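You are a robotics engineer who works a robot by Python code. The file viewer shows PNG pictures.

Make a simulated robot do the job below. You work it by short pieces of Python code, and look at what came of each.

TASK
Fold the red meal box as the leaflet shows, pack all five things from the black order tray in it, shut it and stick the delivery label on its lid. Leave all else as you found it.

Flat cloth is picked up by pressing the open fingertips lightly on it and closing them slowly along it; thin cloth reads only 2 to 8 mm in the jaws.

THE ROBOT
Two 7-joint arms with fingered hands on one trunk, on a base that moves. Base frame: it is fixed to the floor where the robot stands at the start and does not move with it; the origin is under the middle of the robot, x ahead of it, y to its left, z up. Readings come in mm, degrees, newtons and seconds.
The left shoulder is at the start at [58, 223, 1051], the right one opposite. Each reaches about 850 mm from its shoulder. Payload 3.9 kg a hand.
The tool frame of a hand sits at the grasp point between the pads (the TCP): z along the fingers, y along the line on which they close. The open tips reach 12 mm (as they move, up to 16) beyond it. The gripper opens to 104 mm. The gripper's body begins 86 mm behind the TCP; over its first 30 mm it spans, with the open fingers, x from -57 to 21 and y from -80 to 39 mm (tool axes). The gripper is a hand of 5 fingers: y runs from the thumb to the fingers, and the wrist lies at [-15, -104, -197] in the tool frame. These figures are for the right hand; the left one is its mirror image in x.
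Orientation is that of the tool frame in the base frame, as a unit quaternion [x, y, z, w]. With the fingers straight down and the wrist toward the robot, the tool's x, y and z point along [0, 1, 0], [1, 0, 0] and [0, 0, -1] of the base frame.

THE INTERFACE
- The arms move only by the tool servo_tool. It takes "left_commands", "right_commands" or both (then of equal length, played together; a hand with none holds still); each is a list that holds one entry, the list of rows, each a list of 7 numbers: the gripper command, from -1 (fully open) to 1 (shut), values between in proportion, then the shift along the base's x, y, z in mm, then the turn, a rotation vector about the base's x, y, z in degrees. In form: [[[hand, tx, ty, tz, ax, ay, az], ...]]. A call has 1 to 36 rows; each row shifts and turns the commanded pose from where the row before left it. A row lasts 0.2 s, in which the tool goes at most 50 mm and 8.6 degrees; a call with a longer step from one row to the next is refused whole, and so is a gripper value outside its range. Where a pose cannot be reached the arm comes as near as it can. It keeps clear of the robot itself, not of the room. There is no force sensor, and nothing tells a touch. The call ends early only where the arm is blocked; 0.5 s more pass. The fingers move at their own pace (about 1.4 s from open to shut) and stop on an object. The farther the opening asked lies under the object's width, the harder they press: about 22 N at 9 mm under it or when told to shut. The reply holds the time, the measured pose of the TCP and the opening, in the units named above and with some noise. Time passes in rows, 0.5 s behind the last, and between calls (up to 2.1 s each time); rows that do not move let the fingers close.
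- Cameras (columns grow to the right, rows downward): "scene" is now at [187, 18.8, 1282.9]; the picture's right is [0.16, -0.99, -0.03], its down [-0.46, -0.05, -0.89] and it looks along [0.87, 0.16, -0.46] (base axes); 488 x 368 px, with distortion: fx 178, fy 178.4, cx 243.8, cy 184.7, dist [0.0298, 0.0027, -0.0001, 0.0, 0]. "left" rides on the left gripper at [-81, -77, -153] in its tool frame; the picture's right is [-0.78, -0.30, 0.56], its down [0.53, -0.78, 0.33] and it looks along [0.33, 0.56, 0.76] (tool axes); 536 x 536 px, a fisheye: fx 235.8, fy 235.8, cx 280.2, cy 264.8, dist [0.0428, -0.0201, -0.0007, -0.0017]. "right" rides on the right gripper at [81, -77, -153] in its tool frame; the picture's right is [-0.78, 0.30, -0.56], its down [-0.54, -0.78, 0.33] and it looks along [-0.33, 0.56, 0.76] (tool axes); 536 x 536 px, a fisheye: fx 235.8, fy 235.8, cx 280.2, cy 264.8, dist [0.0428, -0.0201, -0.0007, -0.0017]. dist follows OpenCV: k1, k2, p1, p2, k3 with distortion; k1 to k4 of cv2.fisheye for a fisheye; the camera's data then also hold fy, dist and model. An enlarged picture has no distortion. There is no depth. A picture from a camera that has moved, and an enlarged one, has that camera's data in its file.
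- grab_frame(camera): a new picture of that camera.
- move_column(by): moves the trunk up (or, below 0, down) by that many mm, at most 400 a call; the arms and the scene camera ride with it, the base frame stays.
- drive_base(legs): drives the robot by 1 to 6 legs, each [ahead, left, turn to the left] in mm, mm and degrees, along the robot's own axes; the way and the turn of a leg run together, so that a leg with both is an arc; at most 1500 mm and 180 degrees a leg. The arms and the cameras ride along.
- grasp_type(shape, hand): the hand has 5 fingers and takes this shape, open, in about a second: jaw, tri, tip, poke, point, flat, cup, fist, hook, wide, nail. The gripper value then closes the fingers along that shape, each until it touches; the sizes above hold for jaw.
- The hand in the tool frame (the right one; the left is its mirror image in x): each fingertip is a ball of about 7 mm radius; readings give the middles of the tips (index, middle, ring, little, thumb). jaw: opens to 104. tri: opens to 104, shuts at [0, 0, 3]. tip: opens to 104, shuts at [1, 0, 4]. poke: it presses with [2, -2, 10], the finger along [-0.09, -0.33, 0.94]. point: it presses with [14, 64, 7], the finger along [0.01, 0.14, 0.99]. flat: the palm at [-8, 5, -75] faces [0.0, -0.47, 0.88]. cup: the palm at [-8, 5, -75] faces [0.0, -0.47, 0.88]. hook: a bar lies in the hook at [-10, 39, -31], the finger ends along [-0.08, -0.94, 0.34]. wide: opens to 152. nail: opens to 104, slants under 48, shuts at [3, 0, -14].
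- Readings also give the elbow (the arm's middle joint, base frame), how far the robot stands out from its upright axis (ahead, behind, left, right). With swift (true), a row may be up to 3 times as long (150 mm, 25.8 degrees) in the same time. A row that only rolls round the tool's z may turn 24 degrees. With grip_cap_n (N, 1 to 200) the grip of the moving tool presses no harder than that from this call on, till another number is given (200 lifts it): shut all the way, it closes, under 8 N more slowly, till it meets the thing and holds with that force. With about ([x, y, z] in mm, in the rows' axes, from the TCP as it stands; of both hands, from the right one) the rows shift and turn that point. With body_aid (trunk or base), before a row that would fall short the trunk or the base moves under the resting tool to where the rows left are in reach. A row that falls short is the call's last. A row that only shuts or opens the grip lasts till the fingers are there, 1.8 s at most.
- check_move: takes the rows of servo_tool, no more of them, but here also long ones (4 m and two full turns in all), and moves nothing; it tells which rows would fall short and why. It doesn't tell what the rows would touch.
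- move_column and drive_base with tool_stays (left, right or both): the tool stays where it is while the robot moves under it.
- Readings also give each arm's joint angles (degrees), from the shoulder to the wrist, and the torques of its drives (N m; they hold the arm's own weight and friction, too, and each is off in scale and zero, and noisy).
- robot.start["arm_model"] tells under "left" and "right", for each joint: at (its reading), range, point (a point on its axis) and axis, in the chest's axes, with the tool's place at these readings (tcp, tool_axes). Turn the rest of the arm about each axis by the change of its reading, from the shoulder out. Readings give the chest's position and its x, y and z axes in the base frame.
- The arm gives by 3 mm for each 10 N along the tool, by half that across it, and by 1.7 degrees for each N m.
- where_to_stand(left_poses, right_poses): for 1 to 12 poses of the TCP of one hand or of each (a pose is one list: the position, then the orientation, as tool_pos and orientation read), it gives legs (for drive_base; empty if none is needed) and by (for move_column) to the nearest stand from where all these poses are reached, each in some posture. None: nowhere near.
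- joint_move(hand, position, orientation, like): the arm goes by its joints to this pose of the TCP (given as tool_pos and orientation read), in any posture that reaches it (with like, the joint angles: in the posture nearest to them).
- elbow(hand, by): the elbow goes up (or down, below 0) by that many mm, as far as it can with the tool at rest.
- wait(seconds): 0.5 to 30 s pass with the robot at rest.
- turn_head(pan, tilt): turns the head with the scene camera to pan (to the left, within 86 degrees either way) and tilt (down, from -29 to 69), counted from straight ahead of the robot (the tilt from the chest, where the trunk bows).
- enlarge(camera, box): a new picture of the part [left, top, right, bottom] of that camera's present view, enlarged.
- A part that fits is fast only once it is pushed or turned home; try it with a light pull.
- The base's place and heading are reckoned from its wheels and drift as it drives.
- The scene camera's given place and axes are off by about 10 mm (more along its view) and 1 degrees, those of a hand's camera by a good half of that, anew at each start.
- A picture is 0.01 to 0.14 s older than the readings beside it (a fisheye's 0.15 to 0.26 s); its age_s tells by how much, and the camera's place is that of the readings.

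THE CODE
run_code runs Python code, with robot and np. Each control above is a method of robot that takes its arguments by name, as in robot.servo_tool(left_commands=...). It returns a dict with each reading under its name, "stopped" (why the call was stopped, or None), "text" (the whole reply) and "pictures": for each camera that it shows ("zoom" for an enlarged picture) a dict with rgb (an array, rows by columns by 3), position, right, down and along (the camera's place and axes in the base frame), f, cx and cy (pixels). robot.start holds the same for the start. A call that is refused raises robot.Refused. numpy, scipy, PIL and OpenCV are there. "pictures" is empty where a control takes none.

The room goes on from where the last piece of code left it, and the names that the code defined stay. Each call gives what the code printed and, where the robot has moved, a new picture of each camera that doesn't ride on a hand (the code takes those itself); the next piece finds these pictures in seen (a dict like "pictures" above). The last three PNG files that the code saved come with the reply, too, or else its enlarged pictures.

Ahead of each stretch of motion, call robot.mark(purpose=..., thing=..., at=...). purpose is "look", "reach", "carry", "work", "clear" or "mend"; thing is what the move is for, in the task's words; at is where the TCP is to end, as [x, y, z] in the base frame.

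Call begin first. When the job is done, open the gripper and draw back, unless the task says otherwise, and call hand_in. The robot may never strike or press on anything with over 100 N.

Request:
begin()

```text
The code runs in /workdir/runs/start0.
time_s: 0.0
left_tool_pos: [478.6, 334.3, 1136.4]
left_orientation: [0.707, 0.707, -0.001, 0.0]
left_opening: 103.7
left_shape: jaw
left_fingertips: [[-6.4, 58.1, 3.1], [11.0, 59.0, 3.6], [27.9, 60.2, 0.3], [43.8, 57.4, -19.1], [0.0, -58.5, 1.6]]
left_joint angles: [106.8, 54.7, -41.0, 98.5, 75.5, -115.2, 33.2]
left_joint torques: [13.09, -1.48, 4.87, -0.57, -0.31, 0.78, -0.09]
left_elbow: [255.3, 481.3, 1092.2]
right_tool_pos: [486.6, -163.7, 1157.8]
right_orientation: [0.706, 0.708, 0.0, -0.001]
right_opening: 103.6
right_shape: jaw
right_fingertips: [[6.1, 58.6, 3.0], [-10.7, 58.5, 3.4], [-27.5, 58.4, 0.2], [-42.9, 56.7, -19.1], [-0.9, -59.3, 2.4]]
right_joint angles: [118.9, 34.6, -55.7, 97.7, -102.5, 115.0, -124.1]
right_joint torques: [13.93, -0.13, 5.58, -2.71, -0.36, -0.48, -0.11]
right_elbow: [314.3, -396.0, 1152.7]
trunk travel left (down, up): [-175.0, 216.0]
robot x, y, heading: [4.0, -0.9, -0.3]
stands out: [562.0, 424.0, 563.0, 474.0]
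chest position: [19.3, 0.2, 1056.8]
chest axes: [[0.9857, -0.0001, -0.1684], [0.0, 1.0, -0.0007], [0.1684, 0.0007, 0.9857]]
head pan, tilt: [9.5, 18.1]
at 0 s; pictures: scene
```

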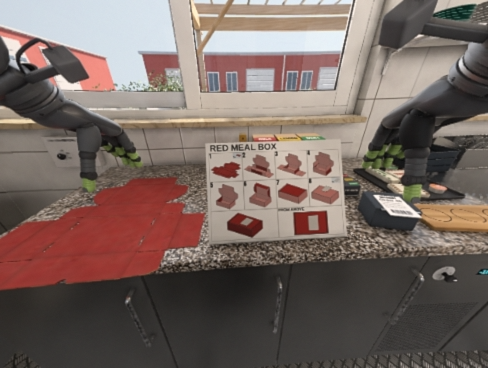

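```python
import json
from PIL import Image
print(robot.start.keys())
print(robot.start['arm_model'])
r=robot.enlarge(camera='scene',box=[200,135,355,250])
z=r['pictures']['zoom']; print({k:(v if k!='rgb' else v.shape) for k,v in z.items()})
Image.fromarray(z['rgb']).save('a.png')
r=robot.enlarge(camera='scene',box=[0,150,220,310])
Image.fromarray(r['pictures']['zoom']['rgb']).save('b.png')
r=robot.enlarge(camera='scene',box=[330,130,488,260])
Image.fromarray(r['pictures']['zoom']['rgb']).save('c.png')
```

```text
dict_keys(['stopped', 'text', 'time_s', 'left_tool_pos', 'left_orientation', 'left_opening', 'left_shape', 'left_fingertips', 'left_joint angles', 'left_joint torques', 'left_elbow', 'right_tool_pos', 'right_orientation', 'right_opening', 'right_shape', 'right_fingertips', 'right_joint angles', 'right_joint torques', 'right_elbow', 'trunk travel left (down, up)', 'robot x, y, heading', 'stands out', 'chest position', 'chest axes', 'head pan, tilt', 'pictures', 'arm_model'])
{'left': {'at': [106.77, 54.72, -40.97, 98.47, 75.46, -115.25, 33.21], 'range': [[-66.0, 170.0], [-23.0, 147.0], [-147.0, 147.0], [2.0, 144.0], [-164.0, 164.0], [-115.0, 115.0], [-172.0, 172.0]], 'point': [[37.9, 152.8, 0.5], [37.9, 222.3, 0.5], [92.2, 302.5, 17.1], [224.8, 482.1, 73.2], [256.7, 449.2, 160.7], [299.6, 347.3, 334.2], [339.6, 347.3, 296.5]], 'axis': [[0.0001, -1.0, -0.0007], [-0.2904, -0.0007, 0.9569], [-0.5526, -0.8163, -0.1683], [0.7802, -0.4357, -0.4488], [-0.2084, 0.4954, -0.8433], [-0.375, -0.8368, -0.399], [-0.7281, -0.0005, 0.6854]], 'slides': [False, False, False, False, False, False, False], 'tcp': [435.9, 332.4, 157.4], 'tool_axes': [[-0.0005, 1.0, 0.0002], [0.9856, 0.0005, 0.169], [0.169, 0.0003, -0.9856]]}, 'right': {'at': [118.87, 34.59, -55.72, 97.68, -102.52, 115.03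, -124.12], 'range': [[-66.0, 170.0], [-23.0, 147.0], [-147.0, 147.0], [2.0, 144.0], [-164.0, 164.0], [-115.0, 115.0], [-172.0, 172.0]], 'point': [[37.9, -154.3, 0.3], [37.9, -223.8, 0.2], [108.7, -279.6, 39.4], [276.6, -396.3, 145.1], [295.2, -333.2, 218.9], [303.4, -179.0, 354.8], [343.5, -179.0, 317.1]], 'axis': [[0.0001, -1.0, -0.0007], [0.4844, 0.0007, -0.8748], [0.7203, -0.5679, 0.3984], [-0.6799, -0.4641, 0.5677], [0.04, 0.7495, 0.6608], [-0.5673, 0.5614, -0.6025], [0.7284, 0.0007, -0.6852]], 'slides': [False, False, False, False, False, False, False], 'tcp': [439.7, -163.9, 178.1], 'tool_axes': [[-0.0001, 1.0, 0.0008], [0.9856, 0.0, 0.1693], [0.1693, 0.0008, -0.9856]]}}
{'position': array([ 187. ,   18.8, 1282.9]), 'right': array([ 0.163 , -0.9862, -0.0271]), 'down': array([-0.4623, -0.0521, -0.8852]), 'along': array([ 0.8716,  0.1569, -0.4645]), 'f': 565.4, 'cx': 138.8, 'cy': 161.7, 'age_s': 0.131, 'rgb': (372, 488, 3)}
at 0 s; pictures: a.png, b.png, c.png
```

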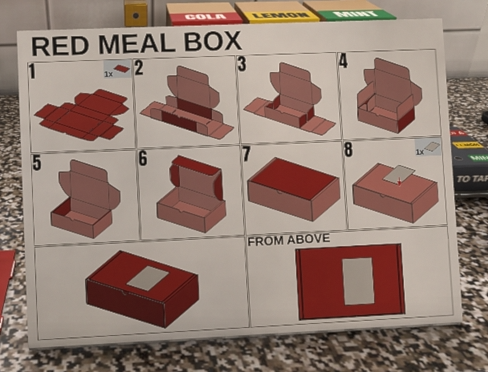

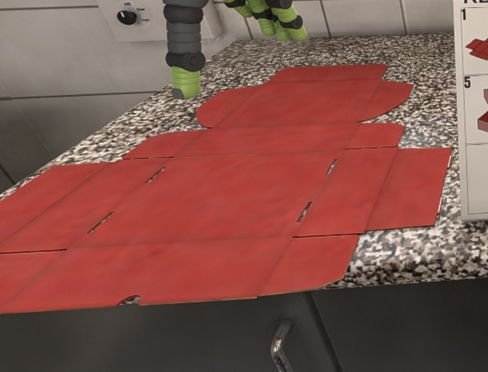

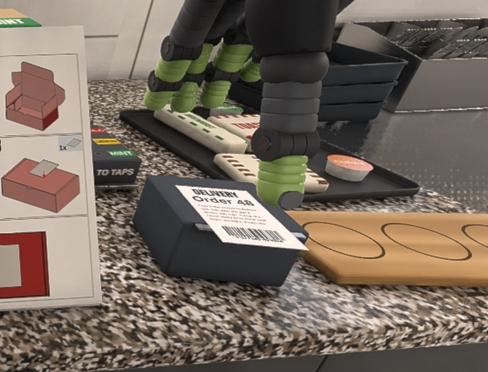

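```python
def save(name,p,s=1):
    im=Image.fromarray(p['rgb'])
    if s!=1: im=im.resize((int(im.width*s),int(im.height*s)),Image.LANCZOS)
    im.save(name)
def zoom(cam,box,name=None,s=2):
    p=robot.enlarge(camera=cam,box=box)['pictures']['zoom']
    if name: save(name,p,s)
    return p
zoom('scene',[206,148,278,212],'a.png')
zoom('scene',[272,146,346,210],'b.png')
zoom('scene',[206,200,350,246],'c.png')
```

```text
at 0 s; pictures: a.png, b.png, c.png
```

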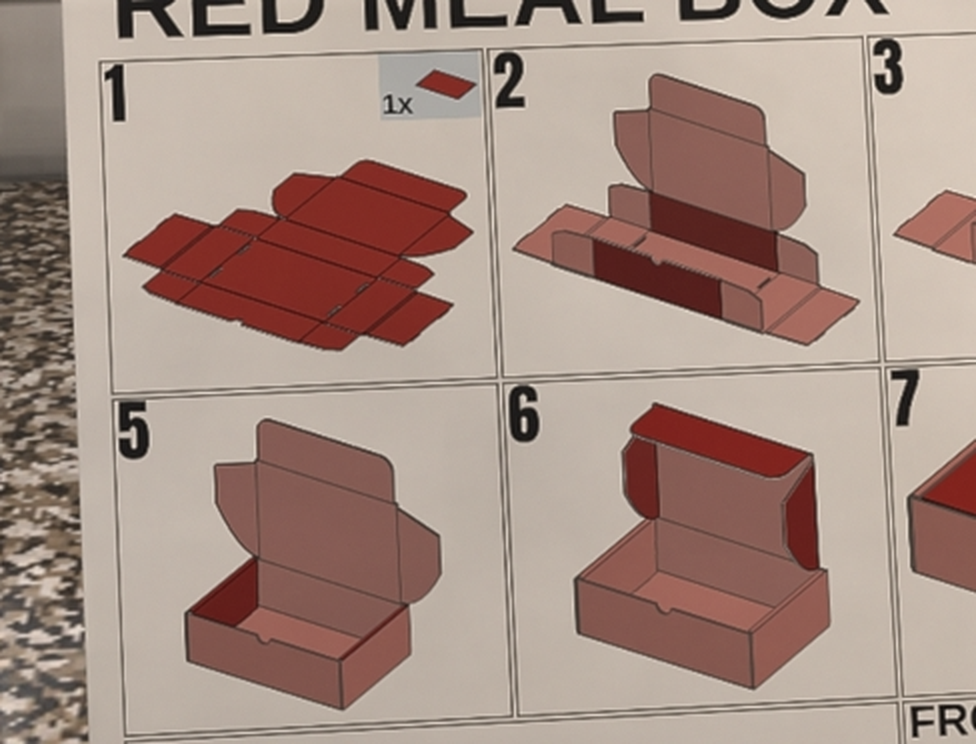

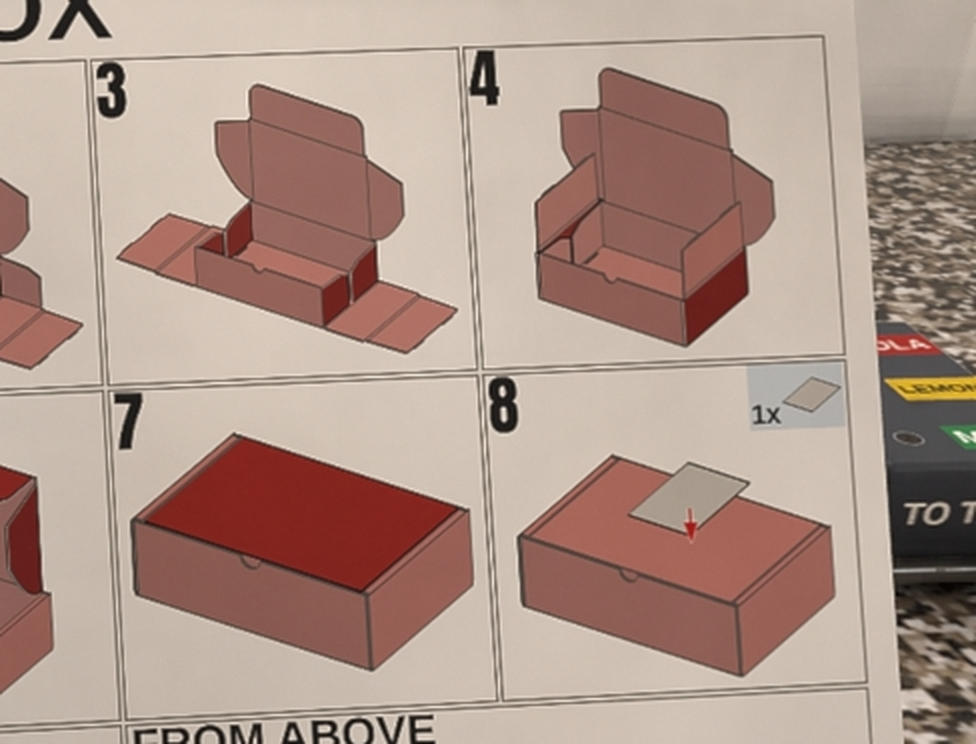

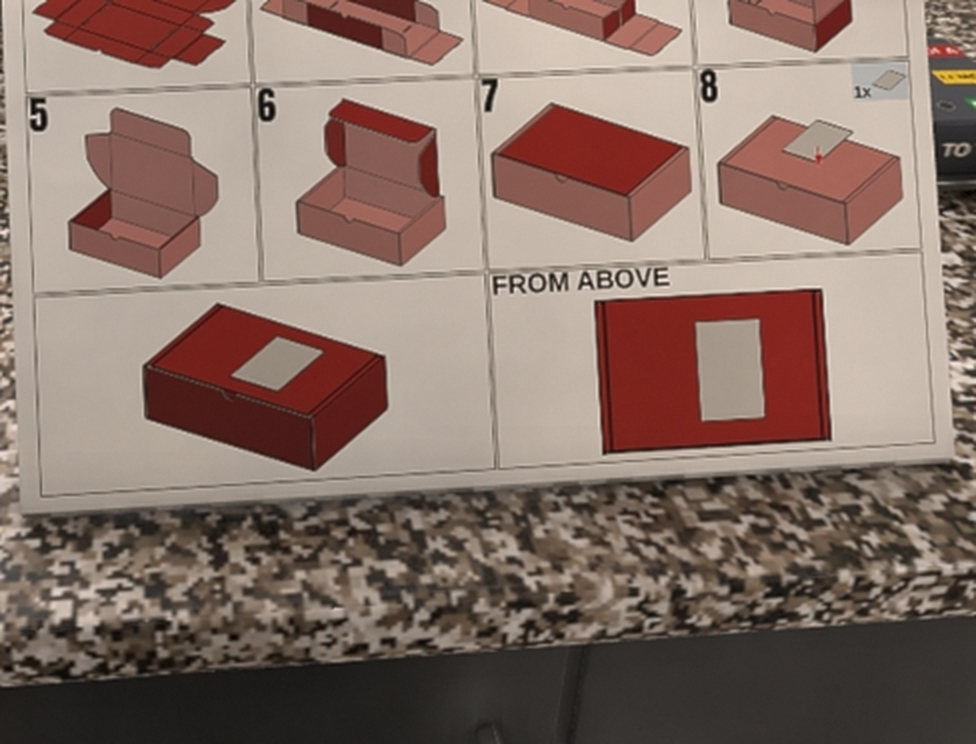

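```python
def grab(cam,name=None,s=1.7):
    p=robot.grab_frame(camera=cam)['pictures'][cam]
    if name: save(name,p,s)
    return p
L0=grab('left','a.png');R0=grab('right','b.png');S0=grab('scene','c.png',2)
print({k:v for k,v in L0.items() if k!='rgb'})
print({k:v for k,v in S0.items() if k!='rgb'})
```

```text
{'position': array([ 403.1,  251.7, 1289.5]), 'right': array([-0.296 , -0.7767, -0.5561]), 'down': array([-0.7773,  0.5342, -0.3323]), 'along': array([ 0.5551,  0.3339, -0.7618]), 'f': 235.8, 'cx': 280.2, 'cy': 264.8, 'fy': 235.8, 'dist': array([ 0.0428, -0.0201, -0.0007, -0.0017]), 'model': 'fisheye', 'age_s': 0.216}
{'position': array([ 187. ,   18.8, 1282.9]), 'right': array([ 0.163 , -0.9862, -0.0271]), 'down': array([-0.4623, -0.0521, -0.8852]), 'along': array([ 0.8716,  0.1569, -0.4645]), 'f': 178.0, 'cx': 243.8, 'cy': 184.7, 'fy': 178.4, 'dist': array([ 0.0298,  0.0027, -0.0001,  0.    ,  0.    ]), 'model': 'radial', 'age_s': 0.131}
at 0 s; pictures: a.png, b.png, c.png
```

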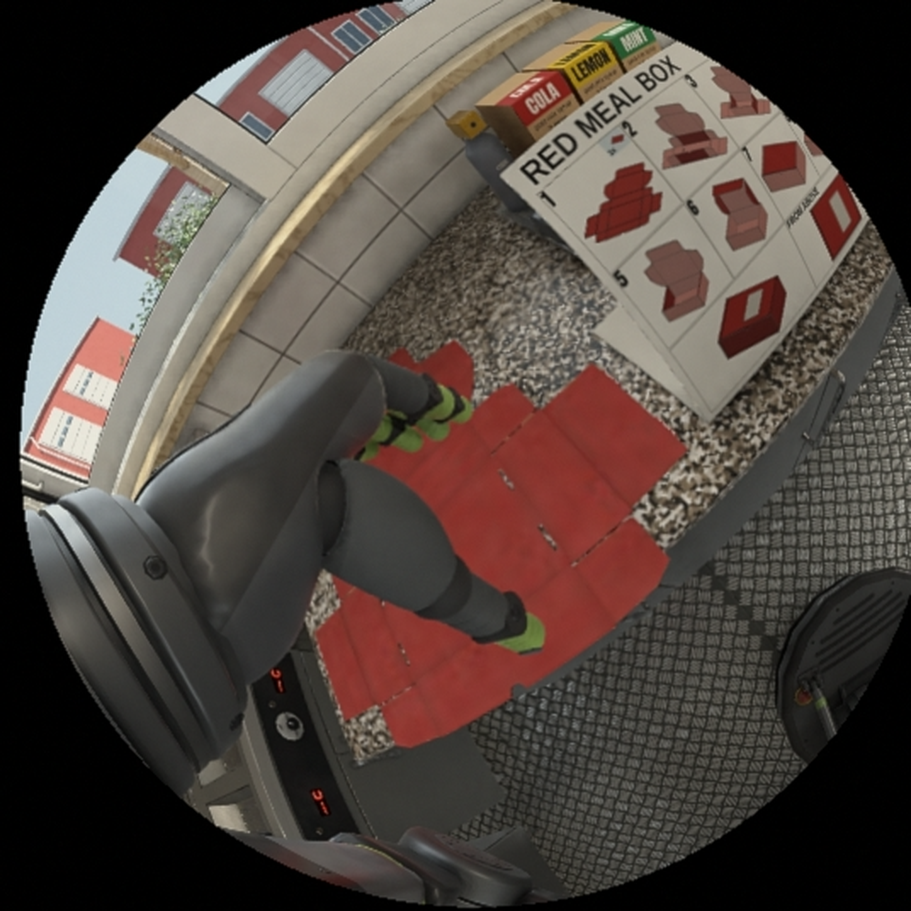

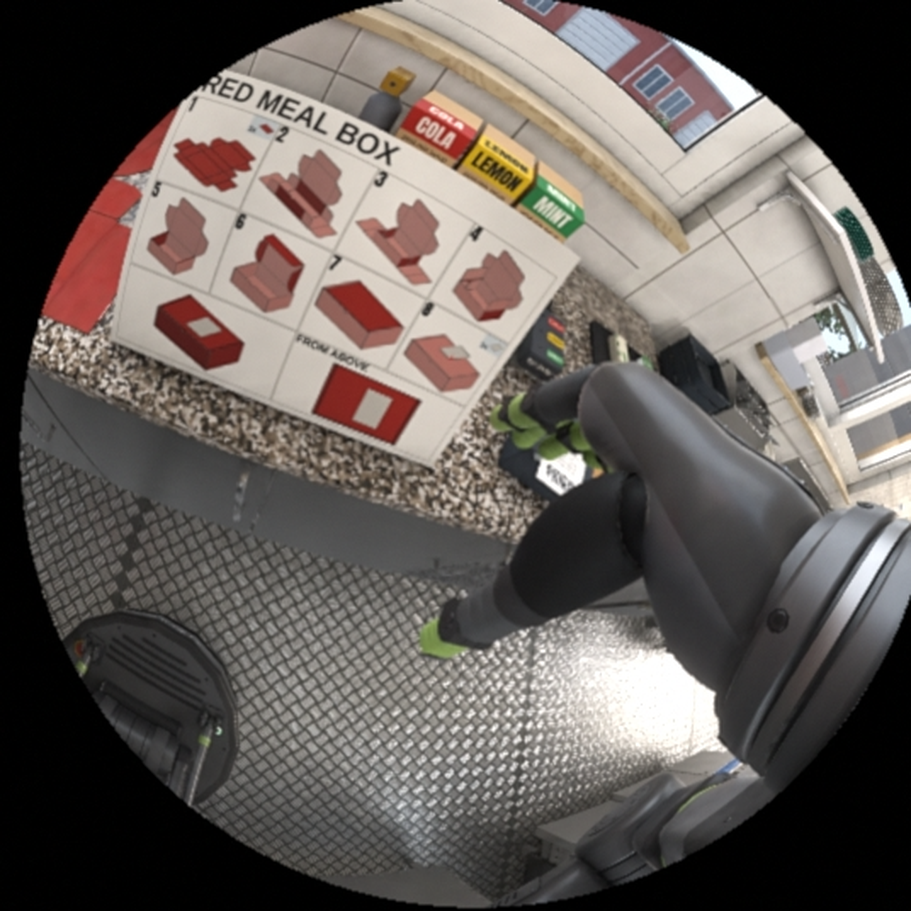

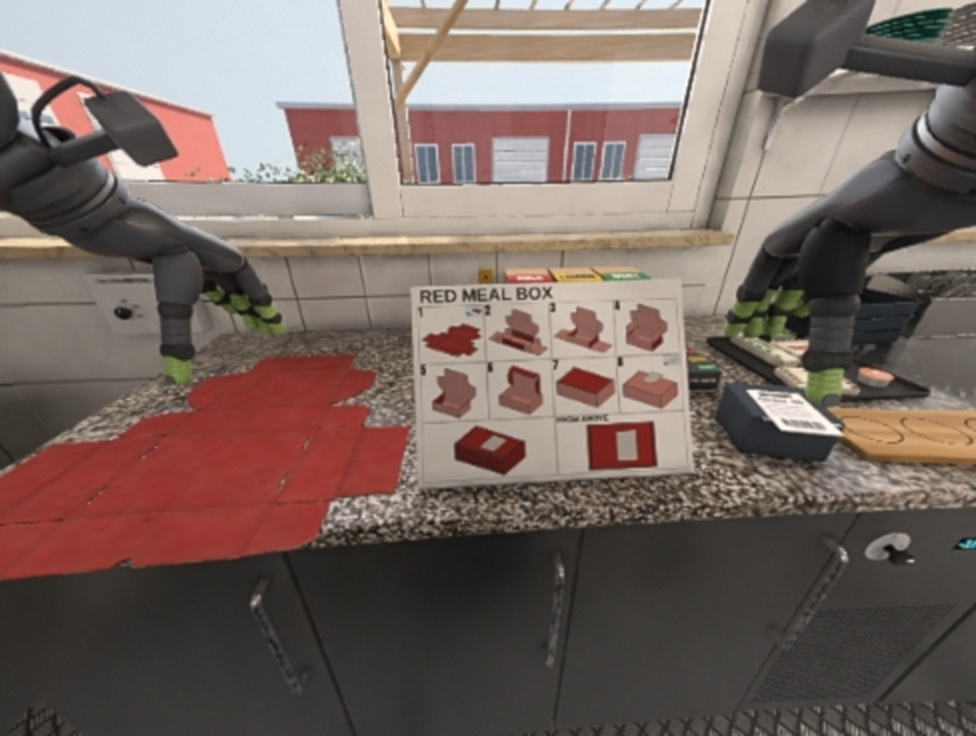

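```python
import cv2
from scipy.spatial.transform import Rotation as Rot
from PIL import ImageDraw
def camR(p): return np.array([p['right'],p['down'],p['along']])
def proj(p,P):
    P=np.atleast_2d(np.array(P,float)); c=(P-p['position'])@camR(p).T
    fy=p.get('fy',p['f']); m=p.get('model')
    if m=='fisheye':
        r=np.hypot(c[:,0],c[:,1]); th=np.arctan2(r,c[:,2]); k=p['dist']
        td=th*(1+k[0]*th**2+k[1]*th**4+k[2]*th**6+k[3]*th**8)
        s=td/np.maximum(r,1e-9); x=c[:,0]*s; y=c[:,1]*s
        x[th>1.3]=1e3
    else:
        zz=np.maximum(c[:,2],1e-3)
        x=c[:,0]/zz; y=c[:,1]/zz
        if m=='radial':
            k=p['dist']; r2=x*x+y*y; f=1+k[0]*r2+k[1]*r2**2
            x,y=x*f+2*k[2]*x*y+k[3]*(r2+2*x*x), y*f+k[2]*(r2+2*y*y)+2*k[3]*x*y
    return np.stack([p['f']*x+p['cx'],fy*y+p['cy']],1)
def ray(p,uv):
    fy=p.get('fy',p['f']); m=p.get('model')
    x=(uv[0]-p['cx'])/p['f']; y=(uv[1]-p['cy'])/fy
    if m=='fisheye':
        td=np.hypot(x,y); th=td;k=p['dist']
        for i in range(30): th=td/(1+k[0]*th**2+k[1]*th**4+k[2]*th**6+k[3]*th**8)
        d=np.array([x/td*np.sin(th),y/td*np.sin(th),np.cos(th)])
    elif m=='radial':
        k=p['dist'];x0,y0=x,y
        for i in range(50):
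            r2=x*x+y*y; f=1+k[0]*r2+k[1]*r2**2; x=x0/f;y=y0/f
        d=np.array([x,y,1])
    else: d=np.array([x,y,1])
    d=camR(p).T@d; return d/np.linalg.norm(d)
def onz(p,uv,z):
    d=ray(p,uv); return p['position']+d*(z-p['position'][2])/d[2]
def tri(*obs):
    A=np.zeros((3,3));b=np.zeros(3)
    for p,uv in obs:
        d=ray(p,uv);M=np.eye(3)-np.outer(d,d);A+=M;b+=M@p['position']
    X=np.linalg.solve(A,b)
    return X,[round(float(np.linalg.norm(np.cross(X-p['position'],ray(p,uv)))),1) for p,uv in obs]
def top(p,z,x0,x1,y0,y1,s=1.5,name=None,grid=50):
    xs=x1-np.arange(int((x1-x0)*s))/s; ys=y1-np.arange(int((y1-y0)*s))/s
    X,Y=np.meshgrid(xs,ys,indexing='ij'); P=np.stack([X.ravel(),Y.ravel(),np.full(X.size,z)],1)
    uv=proj(p,P).astype(np.float32).reshape(*X.shape,2)
    im=cv2.remap(p['rgb'],uv[...,0],uv[...,1],cv2.INTER_CUBIC)
    I=Image.fromarray(im);d=ImageDraw.Draw(I,'RGBA')
    if grid:
        for x in range(int(np.ceil(x0/grid))*grid,int(x1)+1,grid):
            d.line([0,(x1-x)*s,I.width,(x1-x)*s],fill=(0,255,255,70)); d.text((2,(x1-x)*s),str(x),fill=(255,255,0))
        for y in range(int(np.ceil(y0/grid))*grid,int(y1)+1,grid):
            d.line([(y1-y)*s,0,(y1-y)*s,I.height],fill=(0,255,255,70)); d.text(((y1-y)*s,2),str(y),fill=(255,255,0))
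    if name: I.save(name)
    return I
np.set_printoptions(precision=1,suppress=True)
for a,b in [((408/2,427/2),(592/1.7,364/1.7)),((398/2,492/2),(686/1.7,451/1.7)),((126/2,562/2),(518/1.7,688/1.7))]:
    print(tri((S0,a),(L0,b)))
print(tri((S0,(421/2,489/2)),(L0,(709/1.7,421/1.7)),(R0,(111/1.7,338/1.7))))
print(tri((S0,(411/2,286/2)),(L0,(501/1.7,171/1.7))))
print(tri((S0,(694/2,473/2)),(R0,(433/1.7,467/1.7))))
print(tri((S0,(681/2,279/2)),(R0,(580/1.7,259/1.7))))
```

```text
(array([681.4, 249.2, 903.2]), [10.5, 10.5])
(array([540.8, 215.7, 889.7]), [5.8, 5.8])
(array([397.6, 485.7, 892.2]), [8.8, 8.8])
(array([550. , 182.6, 898.9]), [10.6, 7.8, 5.8])
(array([ 681.4,  215.2, 1156.9]), [6.3, 6.3])
(array([ 677.9, -230.6,  850.1]), [0.1, 0.1])
(array([ 852.2, -200.7, 1125.2]), [3.3, 3.3])
at 0 s; pictures: none, as the robot has not moved
```

```python
top(S0,885,200,1400,-900,1000,0.55,'a.png',100);top(L0,885,200,1300,0,1000,0.9,'b.png',100);
```

```text
at 0 s; pictures: a.png, b.png
```

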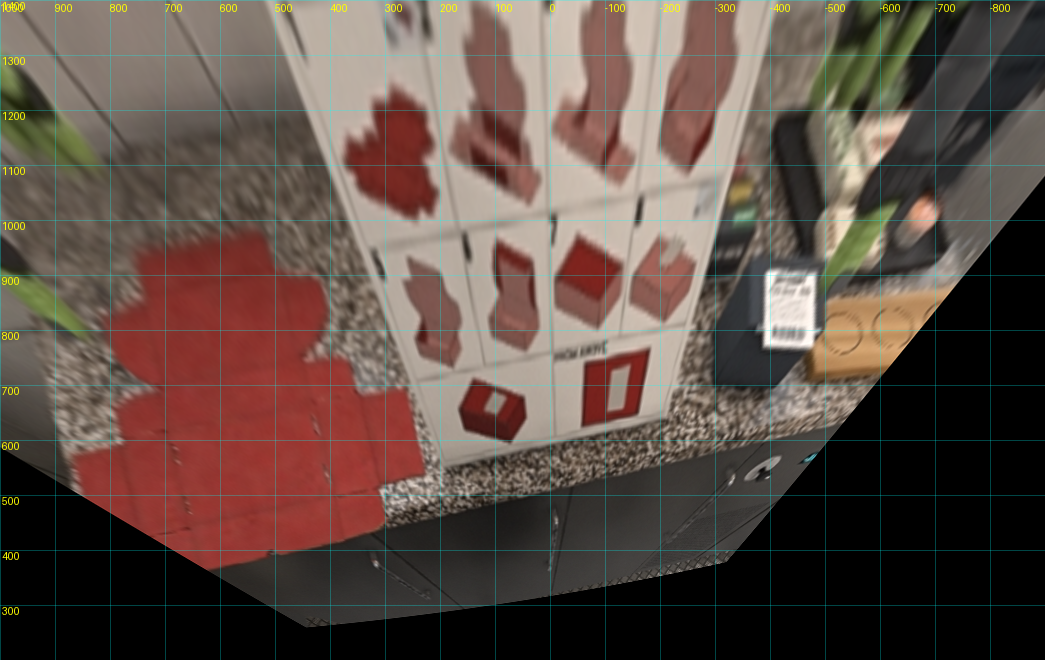

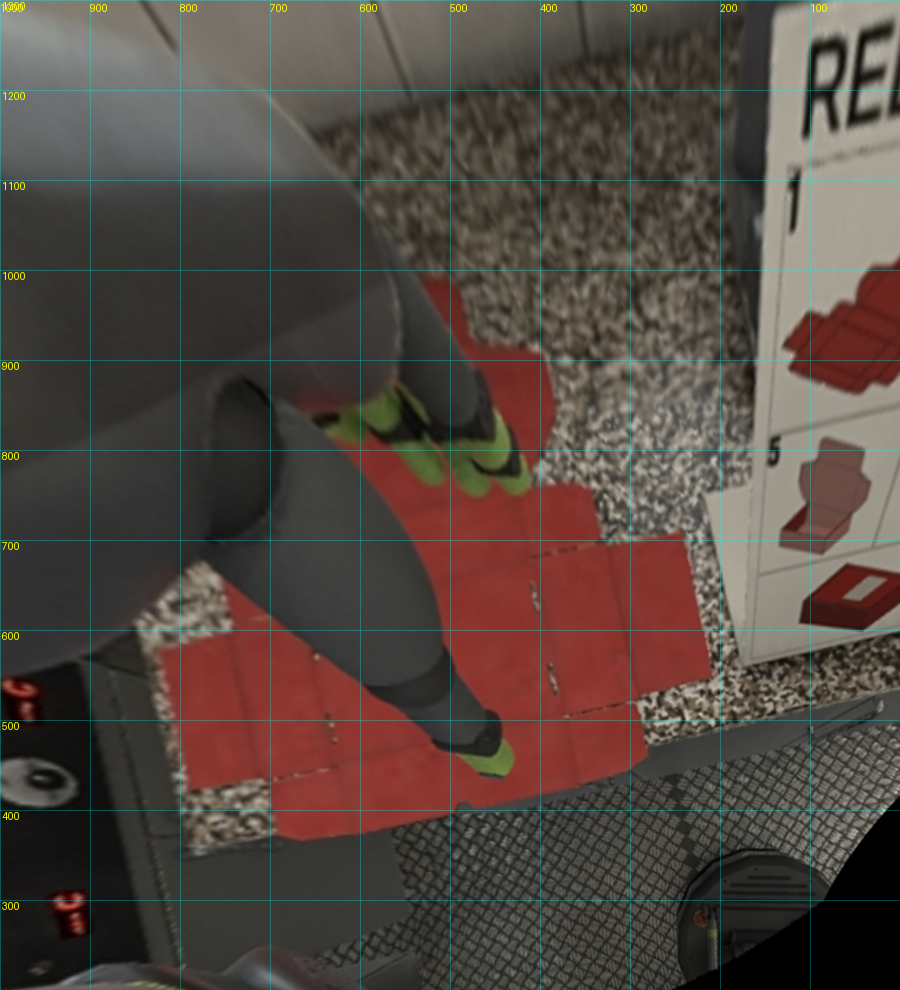

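```python
robot.mark(purpose='look',thing='red meal box',at=[478,334,1136])
r=robot.turn_head(pan=60,tilt=35)
S1=grab('scene','a.png',2)
print(r['text'])
```

```text
time_s: 1.6
left_tool_pos: [479.0, 334.0, 1136.0]
left_orientation: [0.707, 0.707, -0.001, 0.0]
left_opening: 103.7
left_shape: jaw
left_fingertips: [[-6.4, 58.1, 3.1], [11.0, 59.0, 3.6], [27.9, 60.2, 0.3], [43.8, 57.4, -19.1], [0.0, -58.5, 1.6]]
left_joint angles: [106.7, 54.7, -41.0, 98.4, 75.4, -115.2, 33.2]
left_joint torques: [12.96, -1.63, 4.76, -0.58, -0.3, 0.76, -0.02]
left_elbow: [253.8, 485.7, 1089.8]
right_tool_pos: [486.4, -163.6, 1158.0]
right_orientation: [0.706, 0.708, -0.001, 0.0]
right_opening: 103.6
right_shape: jaw
right_fingertips: [[6.1, 58.6, 3.0], [-10.7, 58.5, 3.4], [-27.5, 58.4, 0.2], [-42.9, 56.7, -19.1], [-0.9, -59.3, 2.4]]
right_joint angles: [118.9, 34.6, -55.7, 97.6, -102.5, 115.1, -124.1]
right_joint torques: [13.81, -0.12, 5.6, -2.73, -0.37, -0.45, -0.12]
right_elbow: [314.3, -396.0, 1152.7]
trunk travel left (down, up): [-175.0, 216.0]
robot x, y, heading: [4.0, -0.9, -0.3]
stands out: [562.0, 424.0, 562.0, 473.0]
chest position: [19.3, 0.2, 1056.8]
chest axes: [[0.9857, -0.0001, -0.1684], [0.0, 1.0, -0.0008], [0.1684, 0.0008, 0.9857]]
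head pan, tilt: [60.1, 35.1]
at 2 s; pictures: scene, a.png
```

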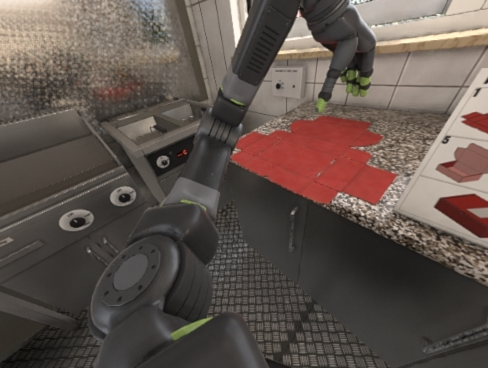

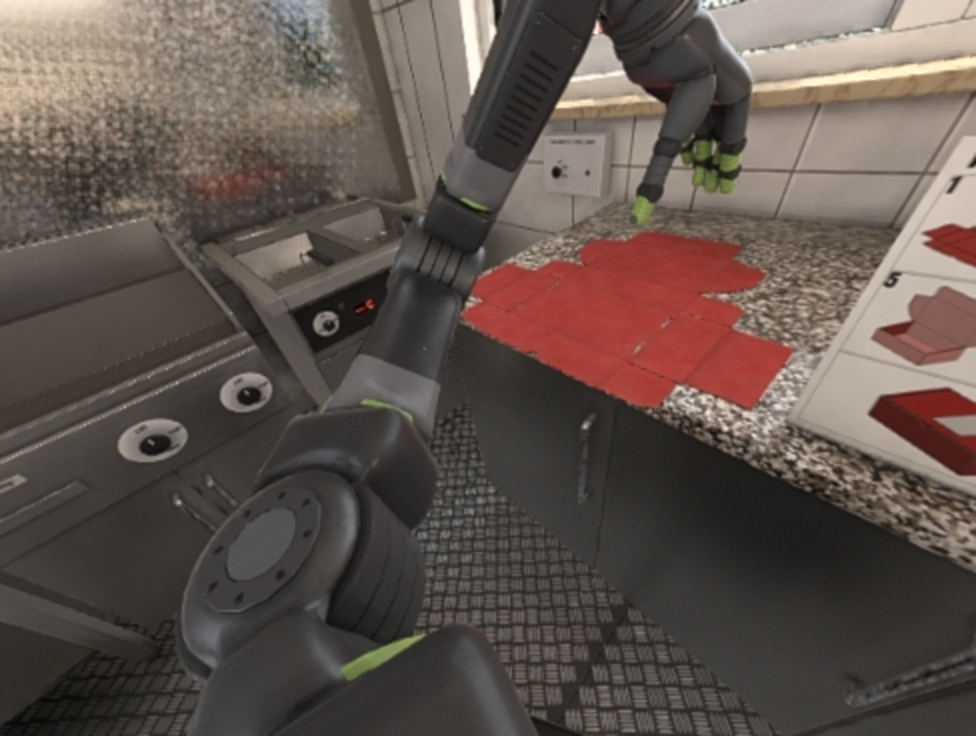

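```python
top(S1,885,-500,1200,0,1500,0.6,'a.png',100)
top(S1,0,-700,1200,-300,1600,0.5,'b.png',100)
robot.mark(purpose='look',thing='black order tray',at=[486,-164,1158])
r=robot.turn_head(pan=-45,tilt=25)
S2=grab('scene','c.png',2)
```

```text
at 4 s; pictures: scene, a.png, b.png, c.png
```

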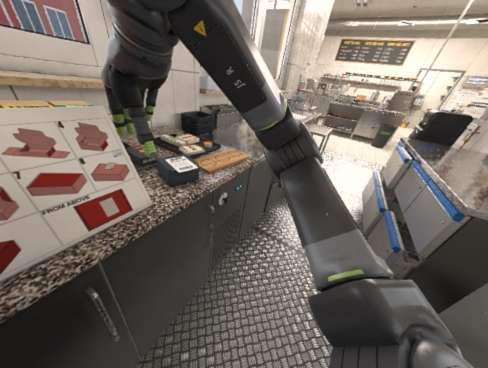

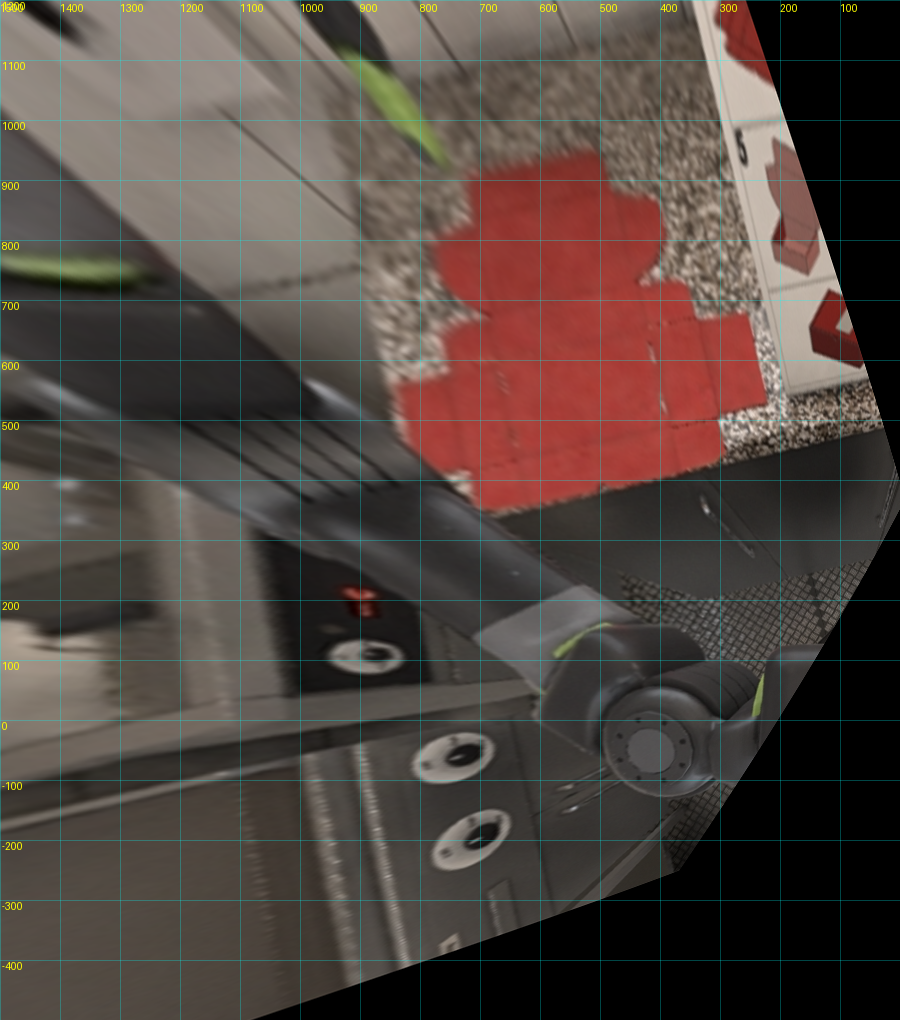

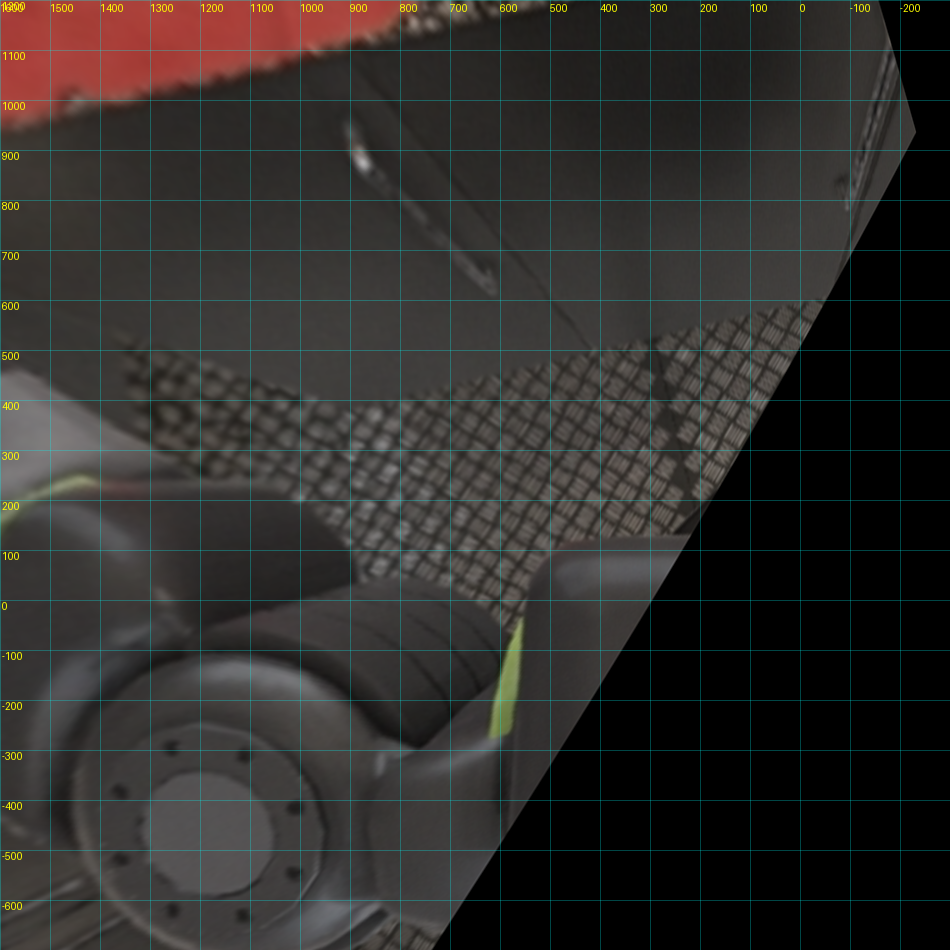

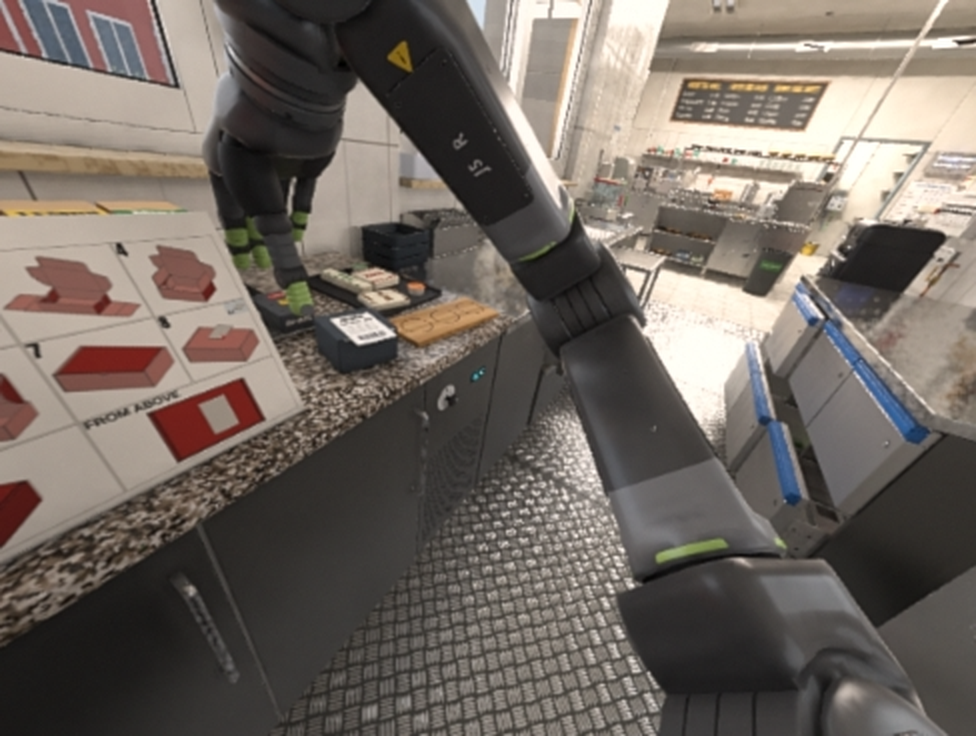

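```python
Z1=zoom('scene',[145,115,230,190],'a.png',2)
Z2=zoom('scene',[150,125,215,162],'b.png',2)
top(S2,0,-900,1200,-2000,200,0.45,'c.png',100);
```

```text
at 4 s; pictures: a.png, b.png, c.png
```

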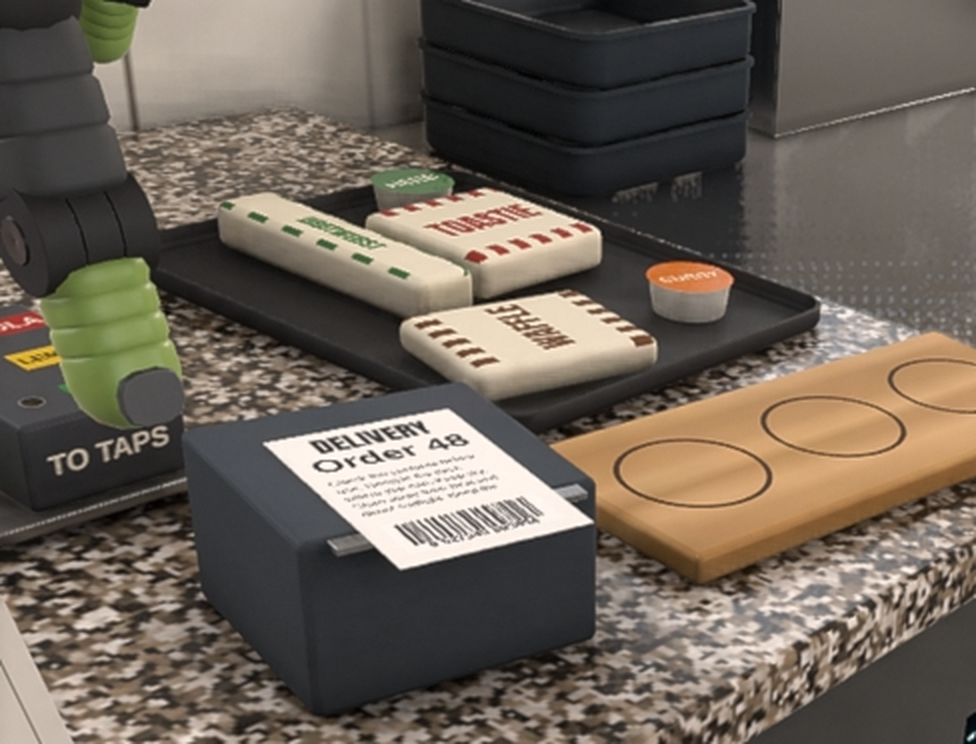

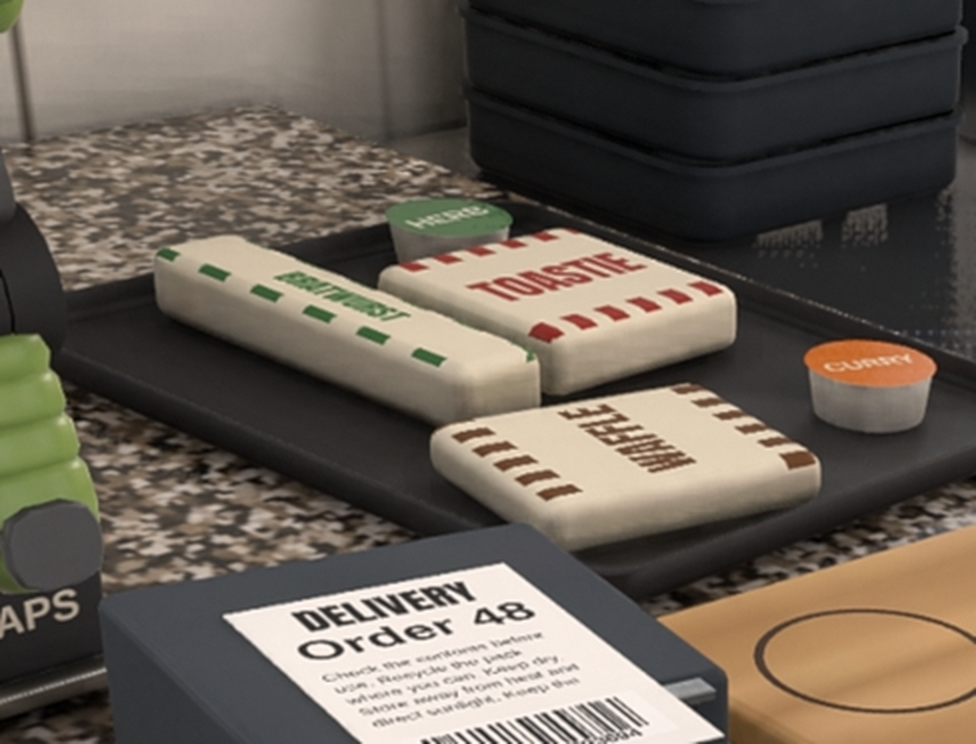

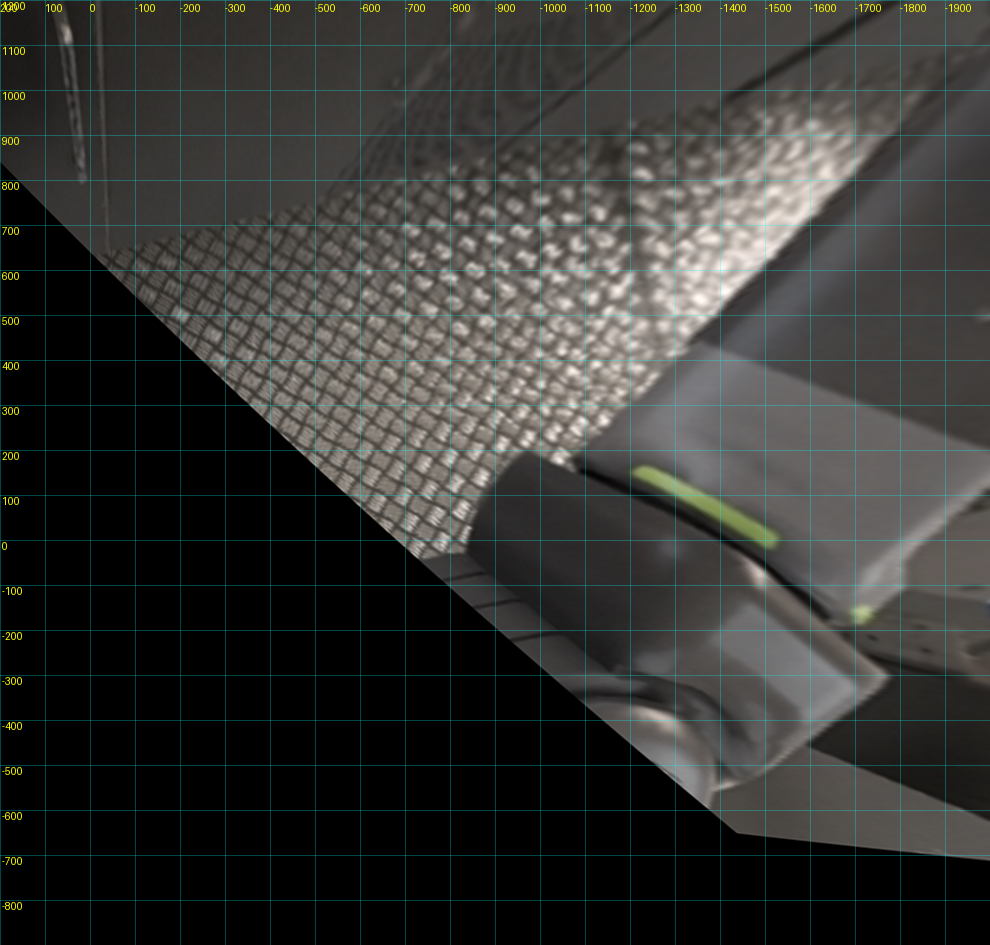

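```python
for z in (100,200,300):
    print(z,[onz(R0,np.array(q)/1.7,z) for q in [(100,611),(180,645),(225,690),(238,745),(200,805)]])
    print(z,[onz(L0,np.array(q)/1.7,z) for q in [(900,570),(840,580),(795,620),(778,680),(790,745)]])
th=np.radians(12.4);U=np.array([np.cos(th),np.sin(th),0]);V=np.array([-np.sin(th),np.cos(th),0])
for q in [(247,335),(255,350),(10,440),(245,392),(152,440),(175,500),(152,655),(325,322),(290,305)]:
    print(q,[np.round([onz(S1,np.array(q)/2,z)@U,onz(S1,np.array(q)/2,z)@V]) for z in (0,750,850,950)])
print(tri((S1,(325/2,322/2)),(L0,(290/1.7,727/1.7))))
print(tri((S1,(365/2,306/2)),(L0,(320/1.7,802/1.7))))
```

```text
100 [array([170.3, 229.2, 100. ]), array([217.1, -13.8, 100. ]), array([ 162.8, -174.7,  100. ]), array([  24. , -263.8,  100. ]), array([-222.6, -219.6,  100. ])]
100 [array([ 174.5, -234.7,  100. ]), array([264.9, -58.8, 100. ]), array([243.6, 102.4, 100. ]), array([119.3, 209.1, 100. ]), array([-79.3, 240.4, 100. ])]
200 [array([190. , 203.5, 200. ]), array([232.9, -19.3, 200. ]), array([ 183.1, -166.9,  200. ]), array([  55.9, -248.7,  200. ]), array([-170.4, -208.1,  200. ])]
200 [array([ 193.8, -193.9,  200. ]), array([276.5, -32.7, 200. ]), array([257. , 114.9, 200. ]), array([143.2, 212.7, 200. ]), array([-38.7, 241.3, 200. ])]
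300 [array([209.8, 177.9, 300. ]), array([248.8, -24.9, 300. ]), array([ 203.5, -159.1,  300. ]), array([  87.7, -233.5,  300. ]), array([-118.2, -196.6,  300. ])]
300 [array([ 213., -153.,  300.]), array([288.1,  -6.6, 300. ]), array([270.4, 127.5, 300. ]), array([167. , 216.3, 300. ]), array([  1.8, 242.3, 300. ])]
(247, 335) [array([ 185., 3063.]), array([ 160., 1277.]), array([ 156., 1039.]), array([153., 801.])]
(255, 350) [array([ 167., 2778.]), array([ 152., 1162.]), array([150., 946.]), array([148., 731.])]
(10, 440) [array([-1069.,  3046.]), array([-349., 1270.]), array([-253., 1034.]), array([-157.,  797.])]
(245, 392) [array([  -8., 2327.]), array([ 81., 979.]), array([ 93., 799.]), array([105., 619.])]
(152, 440) [array([-471., 2327.]), array([-106.,  979.]), array([-58., 799.]), array([ -9., 619.])]
(175, 500) [array([-430., 1768.]), array([-90., 752.]), array([-45., 616.]), array([  1., 481.])]
(152, 655) [array([-555., 1138.]), array([-141.,  496.]), array([-85., 411.]), array([-30., 325.])]
(325, 322) [array([ 651., 2699.]), array([ 349., 1130.]), array([308., 920.]), array([268., 711.])]
(290, 305) [array([ 575., 3257.]), array([ 318., 1356.]), array([ 283., 1102.]), array([249., 849.])]
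(array([ 260.5, -474.7, 1613.4]), [142.6, 142.6])
(array([ 232. , 1192.8,  733.5]), [12.4, 12.4])
at 4 s; pictures: none, as the robot has not moved
```

```python
tgt=120*U+385*V
d=Rot.from_euler('z',-6.2,degrees=True).apply(tgt-np.array([4,-0.9,0]))
print(tgt,d)
robot.mark(purpose='reach',thing='red meal box',at=[430,810,1136])
r=robot.drive_base(legs=[[float(d[0]),float(d[1]),12.7]])
print(r['text'])
r=robot.turn_head(pan=0,tilt=35)
S3=grab('scene','a.png',2);L3=grab('left','b.png');R3=grab('right','c.png')
```

```text
[ 34.5 401.8   0. ] [ 73.8 397.    0. ]
time_s: 6.9
left_tool_pos: [430.0, 836.0, 1136.3]
left_orientation: [0.628, 0.778, -0.003, 0.0]
left_opening: 103.7
left_shape: jaw
left_fingertips: [[-6.4, 58.1, 3.1], [11.0, 59.0, 3.6], [27.9, 60.2, 0.3], [43.8, 57.4, -19.1], [0.0, -58.5, 1.6]]
left_joint angles: [106.8, 54.7, -41.0, 98.3, 75.5, -115.3, 33.2]
left_joint torques: [12.76, -1.18, 5.17, -0.29, -0.22, 0.78, -0.02]
left_elbow: [174.9, 932.1, 1091.7]
right_tool_pos: [541.0, 351.9, 1157.2]
right_orientation: [0.628, 0.778, -0.002, 0.0]
right_opening: 103.6
right_shape: jaw
right_fingertips: [[6.1, 58.6, 3.0], [-10.7, 58.5, 3.4], [-27.5, 58.4, 0.2], [-42.9, 56.7, -19.1], [-0.9, -59.3, 2.4]]
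right_joint angles: [118.9, 34.5, -55.8, 97.6, -102.5, 115.1, -124.1]
right_joint torques: [14.44, -0.15, 5.67, -2.53, -0.31, -0.41, -0.1]
right_elbow: [425.7, 86.4, 1154.9]
trunk travel left (down, up): [-175.0, 216.0]
robot x, y, heading: [33.1, 407.3, 12.1]
stands out: [562.0, 423.0, 563.0, 473.0]
chest position: [52.4, 413.3, 1056.8]
chest axes: [[0.9635, 0.2082, -0.1685], [-0.2114, 0.9774, -0.0013], [0.1645, 0.0369, 0.9857]]
head pan, tilt: [-45.0, 25.1]
at 8 s; pictures: scene, a.png, b.png, c.png
```

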